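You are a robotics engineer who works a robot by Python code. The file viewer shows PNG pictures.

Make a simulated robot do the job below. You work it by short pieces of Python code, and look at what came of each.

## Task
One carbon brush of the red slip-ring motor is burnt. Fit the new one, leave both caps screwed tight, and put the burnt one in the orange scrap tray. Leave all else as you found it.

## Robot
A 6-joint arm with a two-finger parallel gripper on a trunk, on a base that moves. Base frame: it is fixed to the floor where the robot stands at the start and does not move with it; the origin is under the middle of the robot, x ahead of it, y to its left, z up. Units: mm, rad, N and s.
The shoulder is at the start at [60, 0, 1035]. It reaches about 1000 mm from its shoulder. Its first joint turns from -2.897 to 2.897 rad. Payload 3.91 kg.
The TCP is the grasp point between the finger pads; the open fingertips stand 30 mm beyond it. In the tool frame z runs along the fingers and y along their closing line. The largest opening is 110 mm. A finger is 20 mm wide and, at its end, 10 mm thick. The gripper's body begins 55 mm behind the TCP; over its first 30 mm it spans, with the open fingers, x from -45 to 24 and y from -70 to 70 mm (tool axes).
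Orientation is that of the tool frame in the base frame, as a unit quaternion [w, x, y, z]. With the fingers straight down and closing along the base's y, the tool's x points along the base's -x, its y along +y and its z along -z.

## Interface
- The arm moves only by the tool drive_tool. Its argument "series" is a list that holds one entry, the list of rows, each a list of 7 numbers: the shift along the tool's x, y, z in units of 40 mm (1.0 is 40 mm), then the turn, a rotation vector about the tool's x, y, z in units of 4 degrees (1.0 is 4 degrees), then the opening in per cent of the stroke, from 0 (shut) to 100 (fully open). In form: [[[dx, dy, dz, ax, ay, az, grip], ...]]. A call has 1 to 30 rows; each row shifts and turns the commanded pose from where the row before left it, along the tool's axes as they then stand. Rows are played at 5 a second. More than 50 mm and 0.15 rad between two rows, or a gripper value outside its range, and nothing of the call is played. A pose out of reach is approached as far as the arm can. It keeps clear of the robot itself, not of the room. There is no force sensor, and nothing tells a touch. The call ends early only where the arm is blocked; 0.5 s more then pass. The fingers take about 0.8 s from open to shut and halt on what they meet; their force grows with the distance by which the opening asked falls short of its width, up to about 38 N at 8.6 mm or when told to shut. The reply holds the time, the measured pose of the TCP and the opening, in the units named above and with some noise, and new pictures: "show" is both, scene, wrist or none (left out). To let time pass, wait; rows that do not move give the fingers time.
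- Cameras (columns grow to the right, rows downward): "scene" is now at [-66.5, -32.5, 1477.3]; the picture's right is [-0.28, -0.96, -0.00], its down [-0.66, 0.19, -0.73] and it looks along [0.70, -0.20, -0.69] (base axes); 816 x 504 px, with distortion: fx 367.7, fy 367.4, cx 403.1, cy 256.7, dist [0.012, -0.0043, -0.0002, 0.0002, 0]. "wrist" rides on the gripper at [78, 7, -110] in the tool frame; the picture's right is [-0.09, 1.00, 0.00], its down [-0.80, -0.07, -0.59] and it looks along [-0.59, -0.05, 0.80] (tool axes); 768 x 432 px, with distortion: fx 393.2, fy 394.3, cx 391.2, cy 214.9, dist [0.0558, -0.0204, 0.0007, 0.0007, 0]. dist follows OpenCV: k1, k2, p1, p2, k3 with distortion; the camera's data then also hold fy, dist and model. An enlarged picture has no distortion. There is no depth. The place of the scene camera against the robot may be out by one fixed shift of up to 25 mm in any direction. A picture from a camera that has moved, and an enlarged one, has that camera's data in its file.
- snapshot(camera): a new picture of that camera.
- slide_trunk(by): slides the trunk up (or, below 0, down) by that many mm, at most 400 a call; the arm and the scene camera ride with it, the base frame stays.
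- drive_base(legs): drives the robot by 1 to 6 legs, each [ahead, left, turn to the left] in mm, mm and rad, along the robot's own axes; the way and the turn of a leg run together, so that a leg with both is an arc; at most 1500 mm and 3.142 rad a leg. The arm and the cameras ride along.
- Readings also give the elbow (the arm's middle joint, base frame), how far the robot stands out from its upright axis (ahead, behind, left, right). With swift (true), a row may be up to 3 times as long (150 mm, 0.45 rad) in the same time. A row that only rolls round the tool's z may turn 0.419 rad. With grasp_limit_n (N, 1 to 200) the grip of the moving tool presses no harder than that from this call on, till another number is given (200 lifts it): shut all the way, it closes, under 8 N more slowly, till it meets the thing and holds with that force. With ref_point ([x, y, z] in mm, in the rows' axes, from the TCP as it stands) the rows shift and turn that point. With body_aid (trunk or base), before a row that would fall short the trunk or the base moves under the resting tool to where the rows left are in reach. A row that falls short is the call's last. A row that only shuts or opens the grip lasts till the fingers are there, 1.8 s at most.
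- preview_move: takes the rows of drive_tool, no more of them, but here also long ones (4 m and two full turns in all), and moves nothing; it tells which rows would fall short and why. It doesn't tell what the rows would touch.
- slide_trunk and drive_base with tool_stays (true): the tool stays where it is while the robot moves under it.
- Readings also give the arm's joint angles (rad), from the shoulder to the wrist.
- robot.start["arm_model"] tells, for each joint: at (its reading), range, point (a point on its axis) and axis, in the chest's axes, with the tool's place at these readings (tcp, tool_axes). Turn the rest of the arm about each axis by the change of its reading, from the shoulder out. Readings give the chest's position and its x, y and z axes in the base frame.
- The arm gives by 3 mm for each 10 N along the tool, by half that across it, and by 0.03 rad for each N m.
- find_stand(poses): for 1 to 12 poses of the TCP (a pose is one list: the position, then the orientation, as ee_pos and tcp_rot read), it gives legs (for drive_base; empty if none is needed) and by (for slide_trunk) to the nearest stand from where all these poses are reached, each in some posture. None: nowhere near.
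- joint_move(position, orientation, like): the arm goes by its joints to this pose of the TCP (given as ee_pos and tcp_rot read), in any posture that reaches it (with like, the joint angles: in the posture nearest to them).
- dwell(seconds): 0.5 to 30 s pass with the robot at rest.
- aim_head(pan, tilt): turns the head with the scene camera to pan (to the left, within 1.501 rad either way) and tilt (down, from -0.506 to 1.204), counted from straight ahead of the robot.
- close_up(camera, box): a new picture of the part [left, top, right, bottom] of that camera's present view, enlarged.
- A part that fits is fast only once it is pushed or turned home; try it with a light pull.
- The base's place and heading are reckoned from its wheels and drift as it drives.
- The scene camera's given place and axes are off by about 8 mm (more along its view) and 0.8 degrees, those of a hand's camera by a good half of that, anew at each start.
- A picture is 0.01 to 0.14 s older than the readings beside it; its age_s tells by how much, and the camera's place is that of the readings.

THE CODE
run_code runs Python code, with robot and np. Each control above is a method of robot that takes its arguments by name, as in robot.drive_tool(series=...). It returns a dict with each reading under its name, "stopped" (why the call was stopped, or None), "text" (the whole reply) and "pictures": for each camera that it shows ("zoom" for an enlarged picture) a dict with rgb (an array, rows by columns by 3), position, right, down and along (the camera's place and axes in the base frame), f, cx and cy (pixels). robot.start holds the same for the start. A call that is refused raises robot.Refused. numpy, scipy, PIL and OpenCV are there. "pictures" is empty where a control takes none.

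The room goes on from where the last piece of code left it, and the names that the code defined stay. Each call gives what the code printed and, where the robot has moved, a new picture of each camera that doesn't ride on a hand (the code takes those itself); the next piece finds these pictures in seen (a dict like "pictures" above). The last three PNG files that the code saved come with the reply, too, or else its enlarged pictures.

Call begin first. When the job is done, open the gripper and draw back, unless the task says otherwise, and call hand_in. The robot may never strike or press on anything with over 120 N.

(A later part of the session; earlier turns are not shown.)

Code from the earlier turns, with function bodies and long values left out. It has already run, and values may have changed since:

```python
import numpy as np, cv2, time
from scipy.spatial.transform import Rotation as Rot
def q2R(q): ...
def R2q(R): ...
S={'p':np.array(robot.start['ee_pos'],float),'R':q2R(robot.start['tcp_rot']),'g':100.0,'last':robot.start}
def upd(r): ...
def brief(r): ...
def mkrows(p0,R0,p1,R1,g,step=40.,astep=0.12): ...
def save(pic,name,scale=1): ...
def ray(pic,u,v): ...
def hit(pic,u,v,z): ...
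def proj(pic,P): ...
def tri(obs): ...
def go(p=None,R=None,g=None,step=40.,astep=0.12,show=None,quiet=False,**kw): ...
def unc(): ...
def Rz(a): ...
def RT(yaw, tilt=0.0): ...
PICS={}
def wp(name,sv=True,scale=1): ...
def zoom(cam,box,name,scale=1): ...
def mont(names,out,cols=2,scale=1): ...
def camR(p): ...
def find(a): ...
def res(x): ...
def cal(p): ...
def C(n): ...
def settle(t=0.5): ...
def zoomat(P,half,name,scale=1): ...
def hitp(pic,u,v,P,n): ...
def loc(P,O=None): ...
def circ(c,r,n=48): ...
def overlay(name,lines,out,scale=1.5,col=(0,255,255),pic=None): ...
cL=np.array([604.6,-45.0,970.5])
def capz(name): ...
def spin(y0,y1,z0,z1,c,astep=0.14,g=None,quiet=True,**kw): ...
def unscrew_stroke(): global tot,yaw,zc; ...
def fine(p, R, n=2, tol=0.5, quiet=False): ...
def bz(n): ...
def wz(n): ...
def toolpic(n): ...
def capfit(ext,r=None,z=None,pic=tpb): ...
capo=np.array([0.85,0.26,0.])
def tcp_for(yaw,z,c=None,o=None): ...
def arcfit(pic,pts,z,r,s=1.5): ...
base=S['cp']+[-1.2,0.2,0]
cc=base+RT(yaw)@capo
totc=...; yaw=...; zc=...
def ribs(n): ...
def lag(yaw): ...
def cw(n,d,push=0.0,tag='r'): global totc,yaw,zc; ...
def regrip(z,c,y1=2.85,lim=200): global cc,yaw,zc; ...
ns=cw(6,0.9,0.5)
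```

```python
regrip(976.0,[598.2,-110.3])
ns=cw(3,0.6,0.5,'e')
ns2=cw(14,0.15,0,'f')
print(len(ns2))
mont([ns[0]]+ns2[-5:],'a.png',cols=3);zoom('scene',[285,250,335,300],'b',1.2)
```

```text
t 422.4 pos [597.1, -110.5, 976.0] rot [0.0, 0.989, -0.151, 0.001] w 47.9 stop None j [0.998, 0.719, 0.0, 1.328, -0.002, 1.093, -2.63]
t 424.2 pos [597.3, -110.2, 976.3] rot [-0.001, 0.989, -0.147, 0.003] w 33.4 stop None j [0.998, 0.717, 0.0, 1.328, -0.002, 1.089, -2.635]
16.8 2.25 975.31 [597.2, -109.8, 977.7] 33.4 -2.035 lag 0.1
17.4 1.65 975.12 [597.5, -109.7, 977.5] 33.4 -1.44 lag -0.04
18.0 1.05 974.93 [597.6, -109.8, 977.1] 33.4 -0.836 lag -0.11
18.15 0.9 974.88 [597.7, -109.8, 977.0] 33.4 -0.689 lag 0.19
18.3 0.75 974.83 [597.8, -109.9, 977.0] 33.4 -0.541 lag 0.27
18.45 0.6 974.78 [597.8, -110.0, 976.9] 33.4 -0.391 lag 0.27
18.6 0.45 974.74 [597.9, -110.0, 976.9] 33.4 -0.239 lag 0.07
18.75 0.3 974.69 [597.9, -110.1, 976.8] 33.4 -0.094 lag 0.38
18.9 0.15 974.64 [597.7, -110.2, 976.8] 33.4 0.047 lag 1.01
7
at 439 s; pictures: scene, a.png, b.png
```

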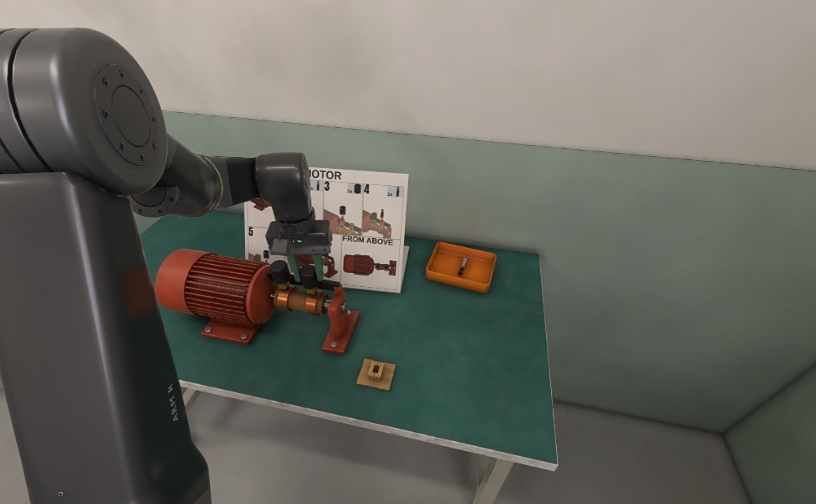

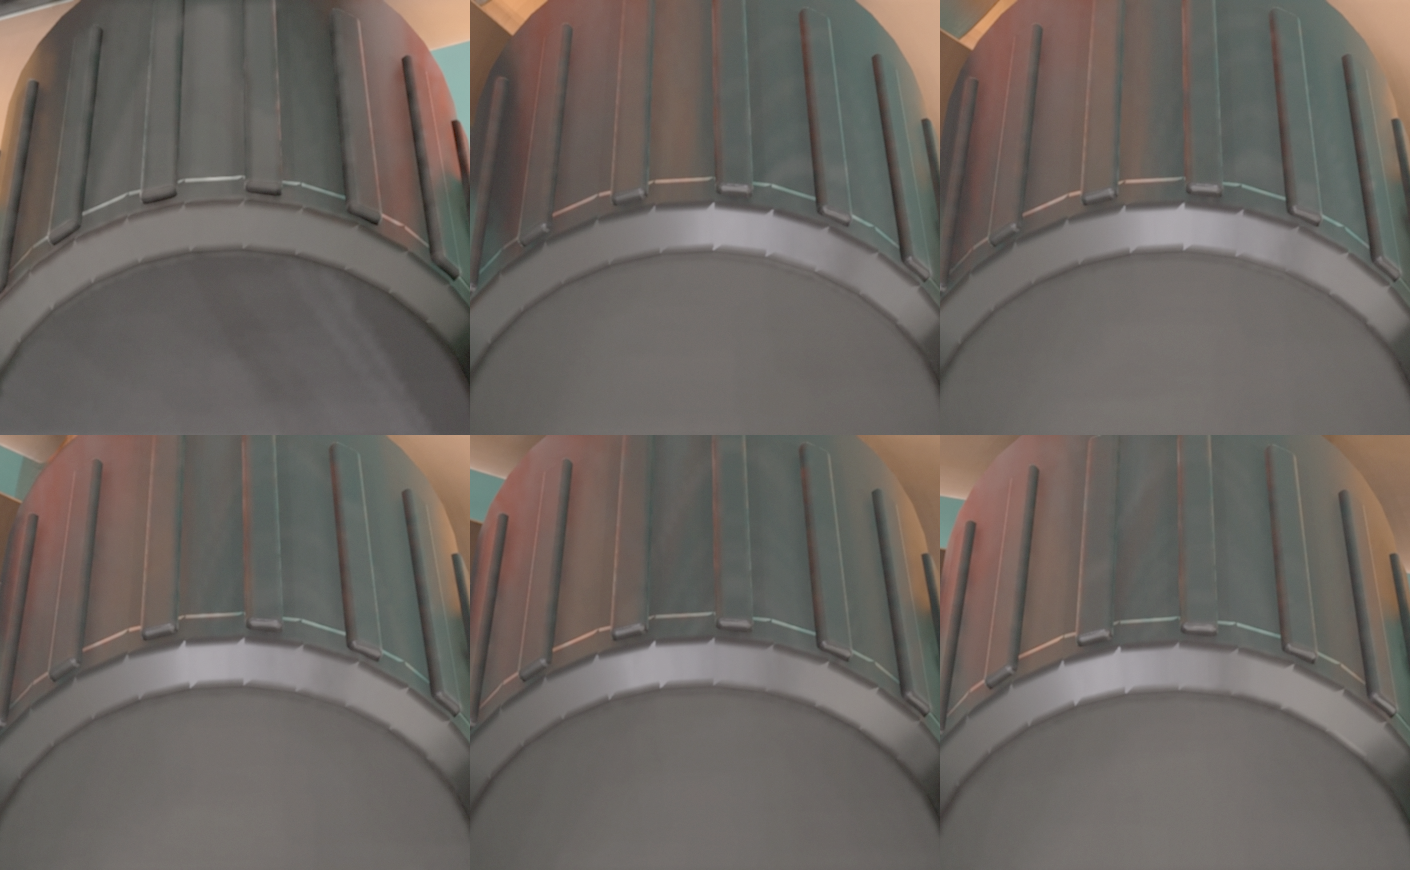

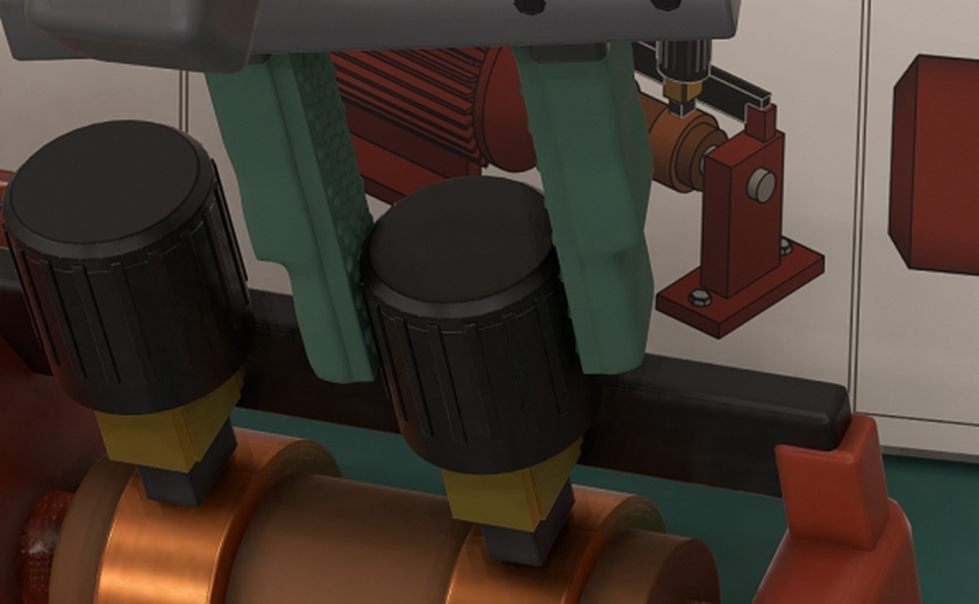

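```python
ns=[ribs('x0')]
for i in range(3):
    yaw-=0.05;totc+=0.05
    go([cc[0],cc[1],zc],RT(yaw),astep=0.025,quiet=True);r=settle()
    print(round(totc,2),r['ee_pos'],r['gripper_width'],r['joint angles'][-1],'lag',round(lag(yaw),2));ns.append(ribs('x%d'%(i+1)))
    if 'cp' not in S or lag(yaw)>3: break
mont(ns,'a.png',cols=2)
```

```text
18.95 [598.5, -110.6, 974.4] 33.8 0.096 lag 0.81
19.0 [598.1, -110.7, 974.3] 33.9 0.143 lag 0.8
19.05 [598.0, -110.7, 974.3] 34.1 0.19 lag 0.92
at 443 s; pictures: scene, a.png
```

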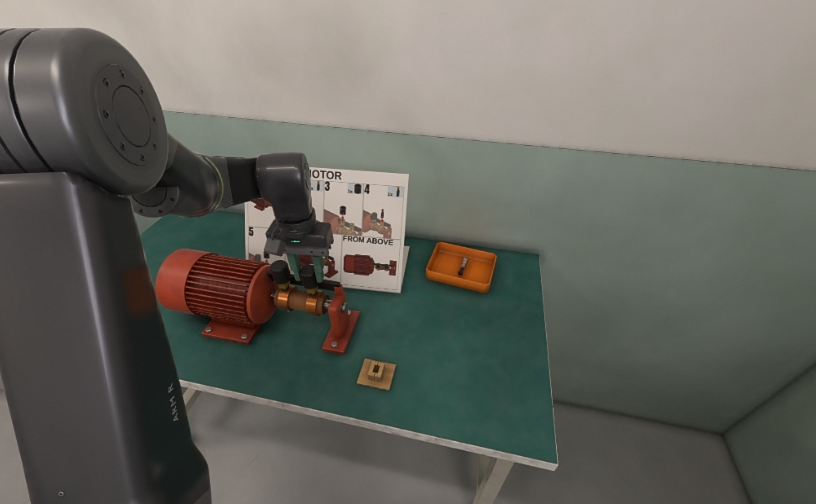

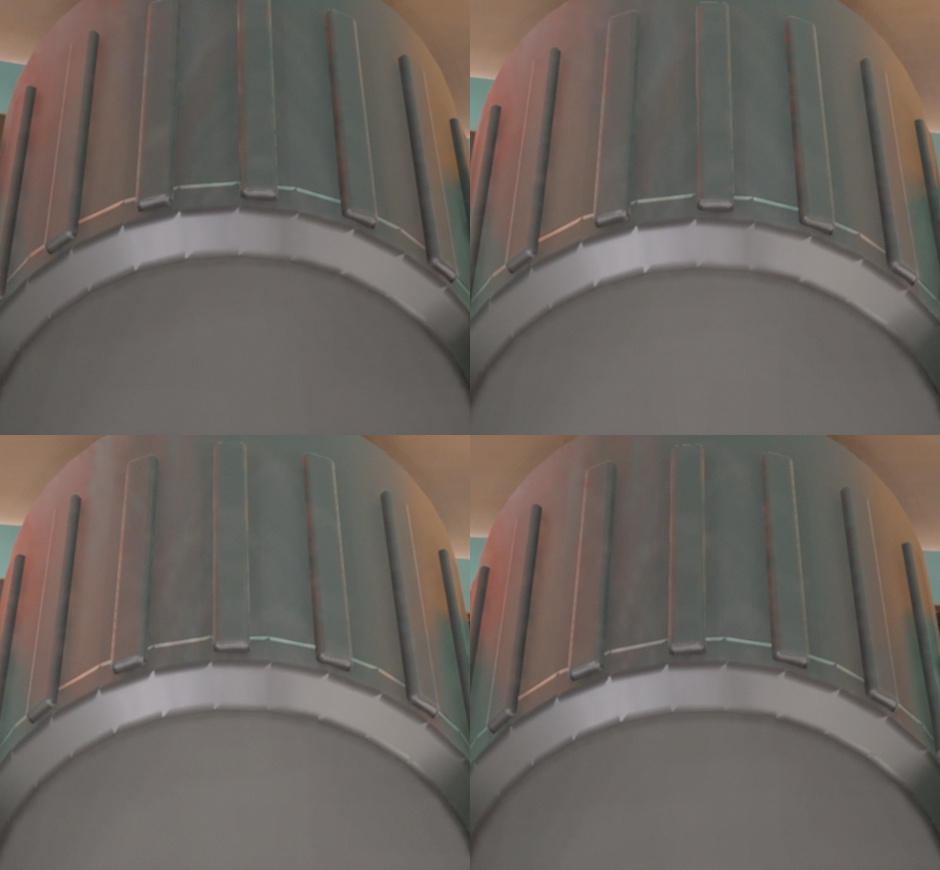

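```python
go(g=44,quiet=True);settle();unc()
go([598.2,-110.3,1025],RT(yaw),step=12,quiet=True)
yaw=1.55
go([604.9,-45.4,1025],RT(yaw),quiet=True,astep=0.14);settle();print(S['p'])
zoomat(cL,110,'t5');overlay('t5',[circ(cL,15.5)],'t5.png',1.2)
go([604.9,-45.4,976],step=10,quiet=True);brief(settle())
go(g=0,quiet=True);brief(settle())
ns=[ribs('y0')];print(lag(yaw))
for i in range(3):
    yaw-=0.05
    go([604.9,-45.4,976],RT(yaw),astep=0.025,quiet=True);r=settle()
    print(r['ee_pos'],r['gripper_width'],r['joint angles'][-1],'lag',round(lag(yaw),2));ns.append(ribs('y%d'%(i+1)))
    if 'cp' not in S or lag(yaw)>3: break
mont(ns,'a.png',cols=2)
```

```text
[ 605.7  -45.2 1025.4]
t 450.4 pos [605.3, -45.2, 975.6] rot [0.0, -0.698, 0.716, 0.0] w 48.9 stop None j [0.888, 0.754, 0.0, 1.267, 0.0, 1.117, -1.225]
t 452.0 pos [605.3, -45.0, 975.9] rot [0.001, -0.698, 0.716, 0.0] w 33.6 stop None j [0.888, 0.752, 0.0, 1.271, 0.0, 1.115, -1.225]
-0.267112085972767
[605.5, -44.3, 976.2] 34.1 -1.197 lag 0.98
[605.5, -44.5, 976.2] 33.9 -1.143 lag 0.84
[605.6, -44.5, 976.2] 33.9 -1.093 lag 1.03
at 456 s; pictures: scene, t5.png, a.png
```

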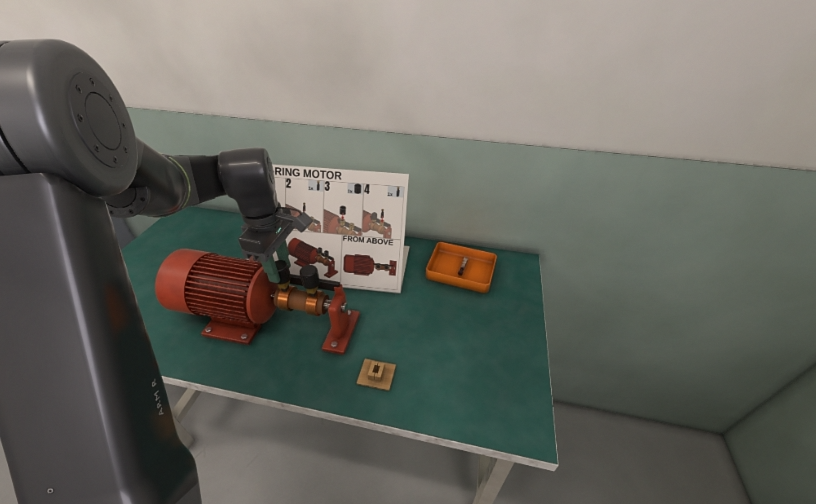

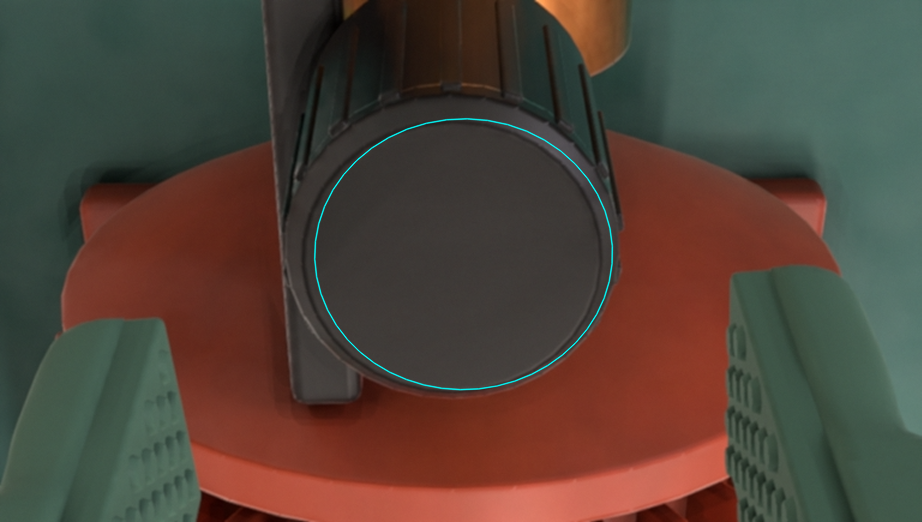

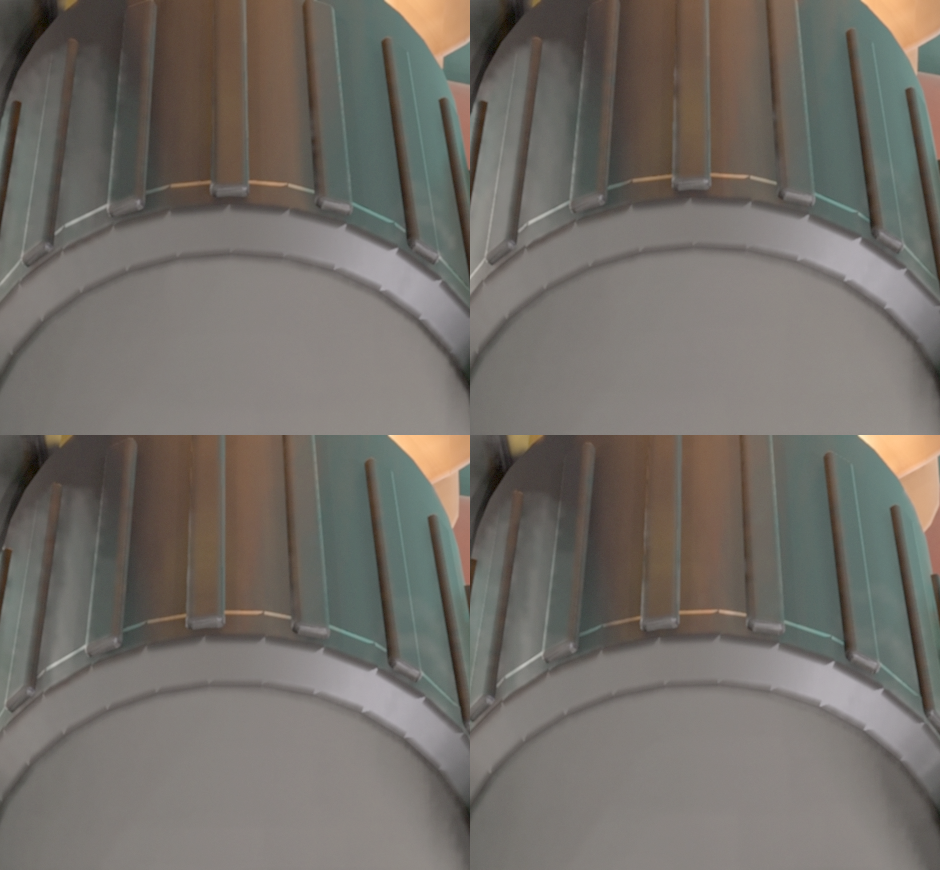

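```python
go(g=46,quiet=True);settle();unc()
go([604.9,-45.4,1080],RT(yaw),step=15,quiet=True)
go([430,-150,1170],RT(0.3),g=100,quiet=True,astep=0.14)
go([380,-60,1200],RT(0.3),quiet=True);brief(settle(1.0))
zoom('scene',[255,250,345,306],'ref1',1.0)
mont(['ref0','ref1'],'a.png',cols=1)
zoom('scene',[330,230,520,400],'b',1.2)
```

```text
t 463.3 pos [378.8, -59.0, 1198.3] rot [0.002, -0.15, 0.989, -0.003] w 109.6 stop None j [0.717, 0.063, 0.0, 1.545, -0.007, 1.531, 0.187]
at 463 s; pictures: scene, ref1.png, a.png, b.png
```

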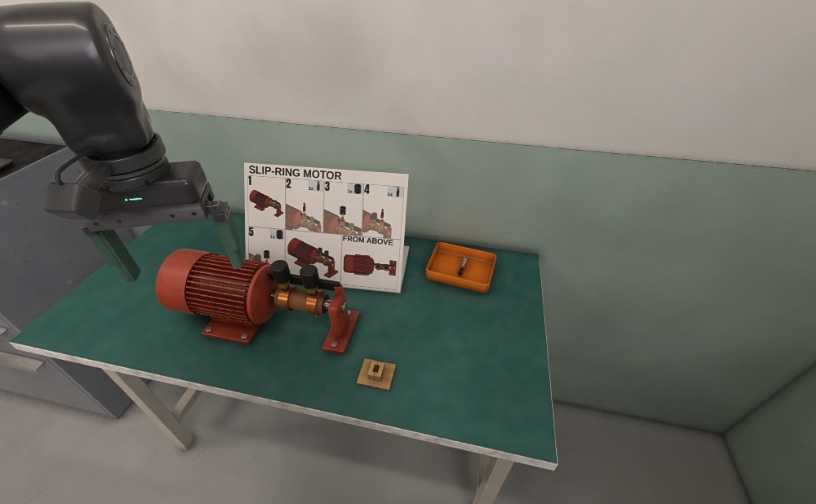

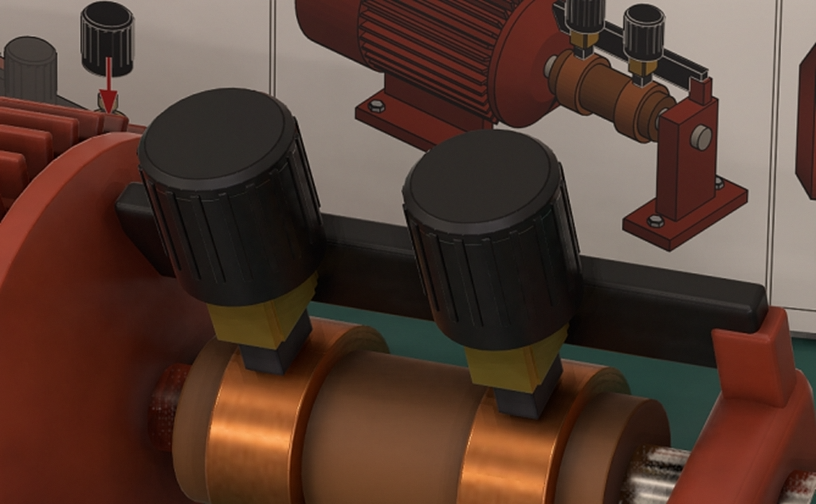

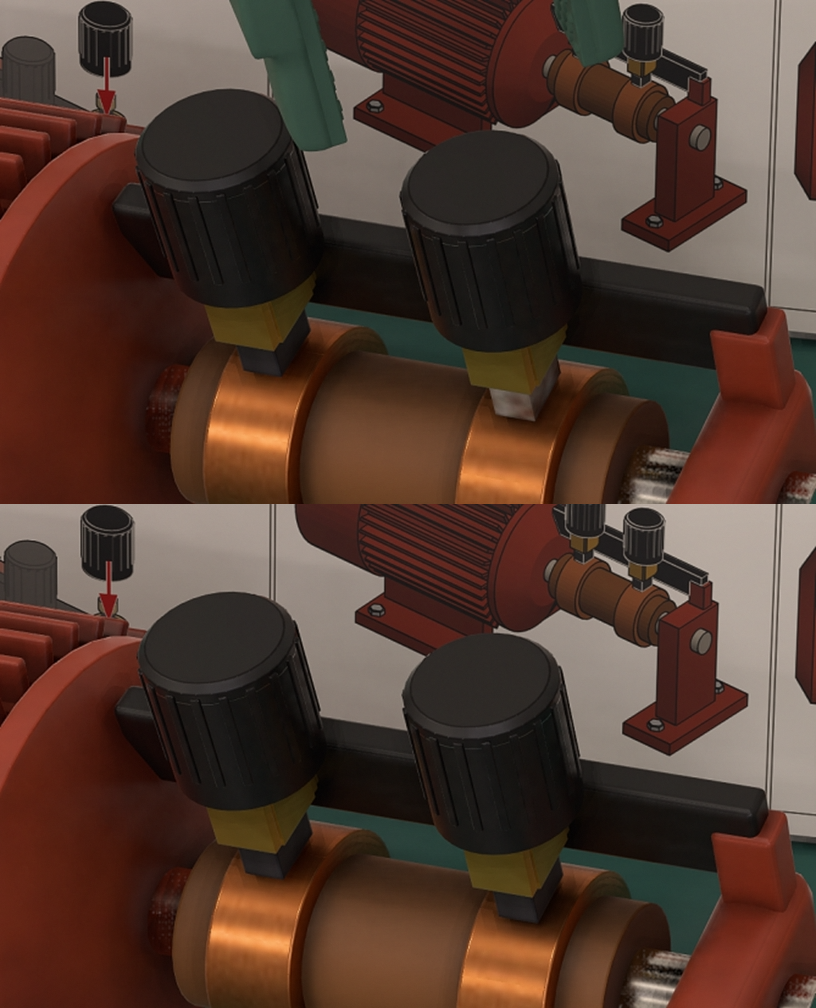

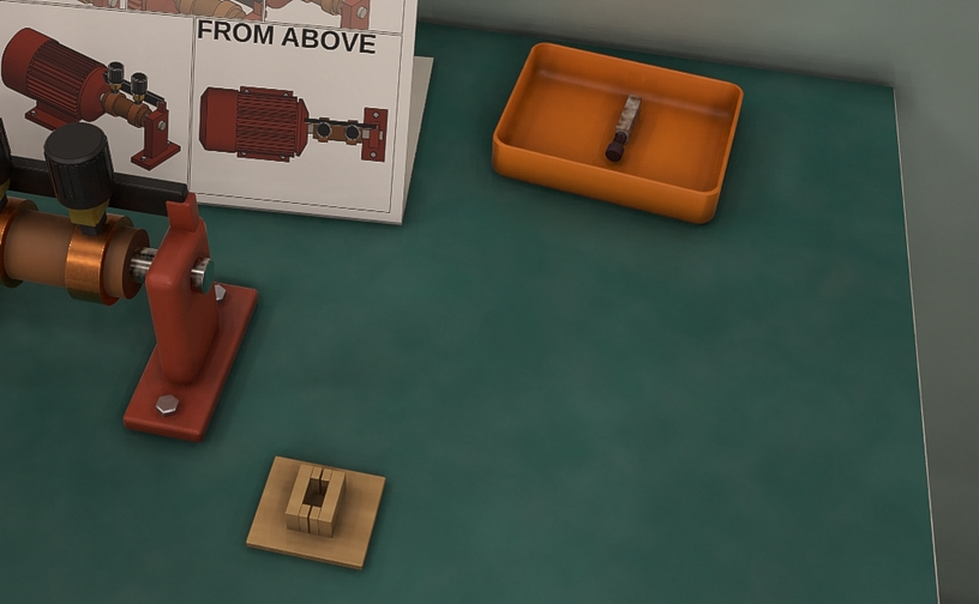

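Request:
hand_in()

```text
Handed in.
```

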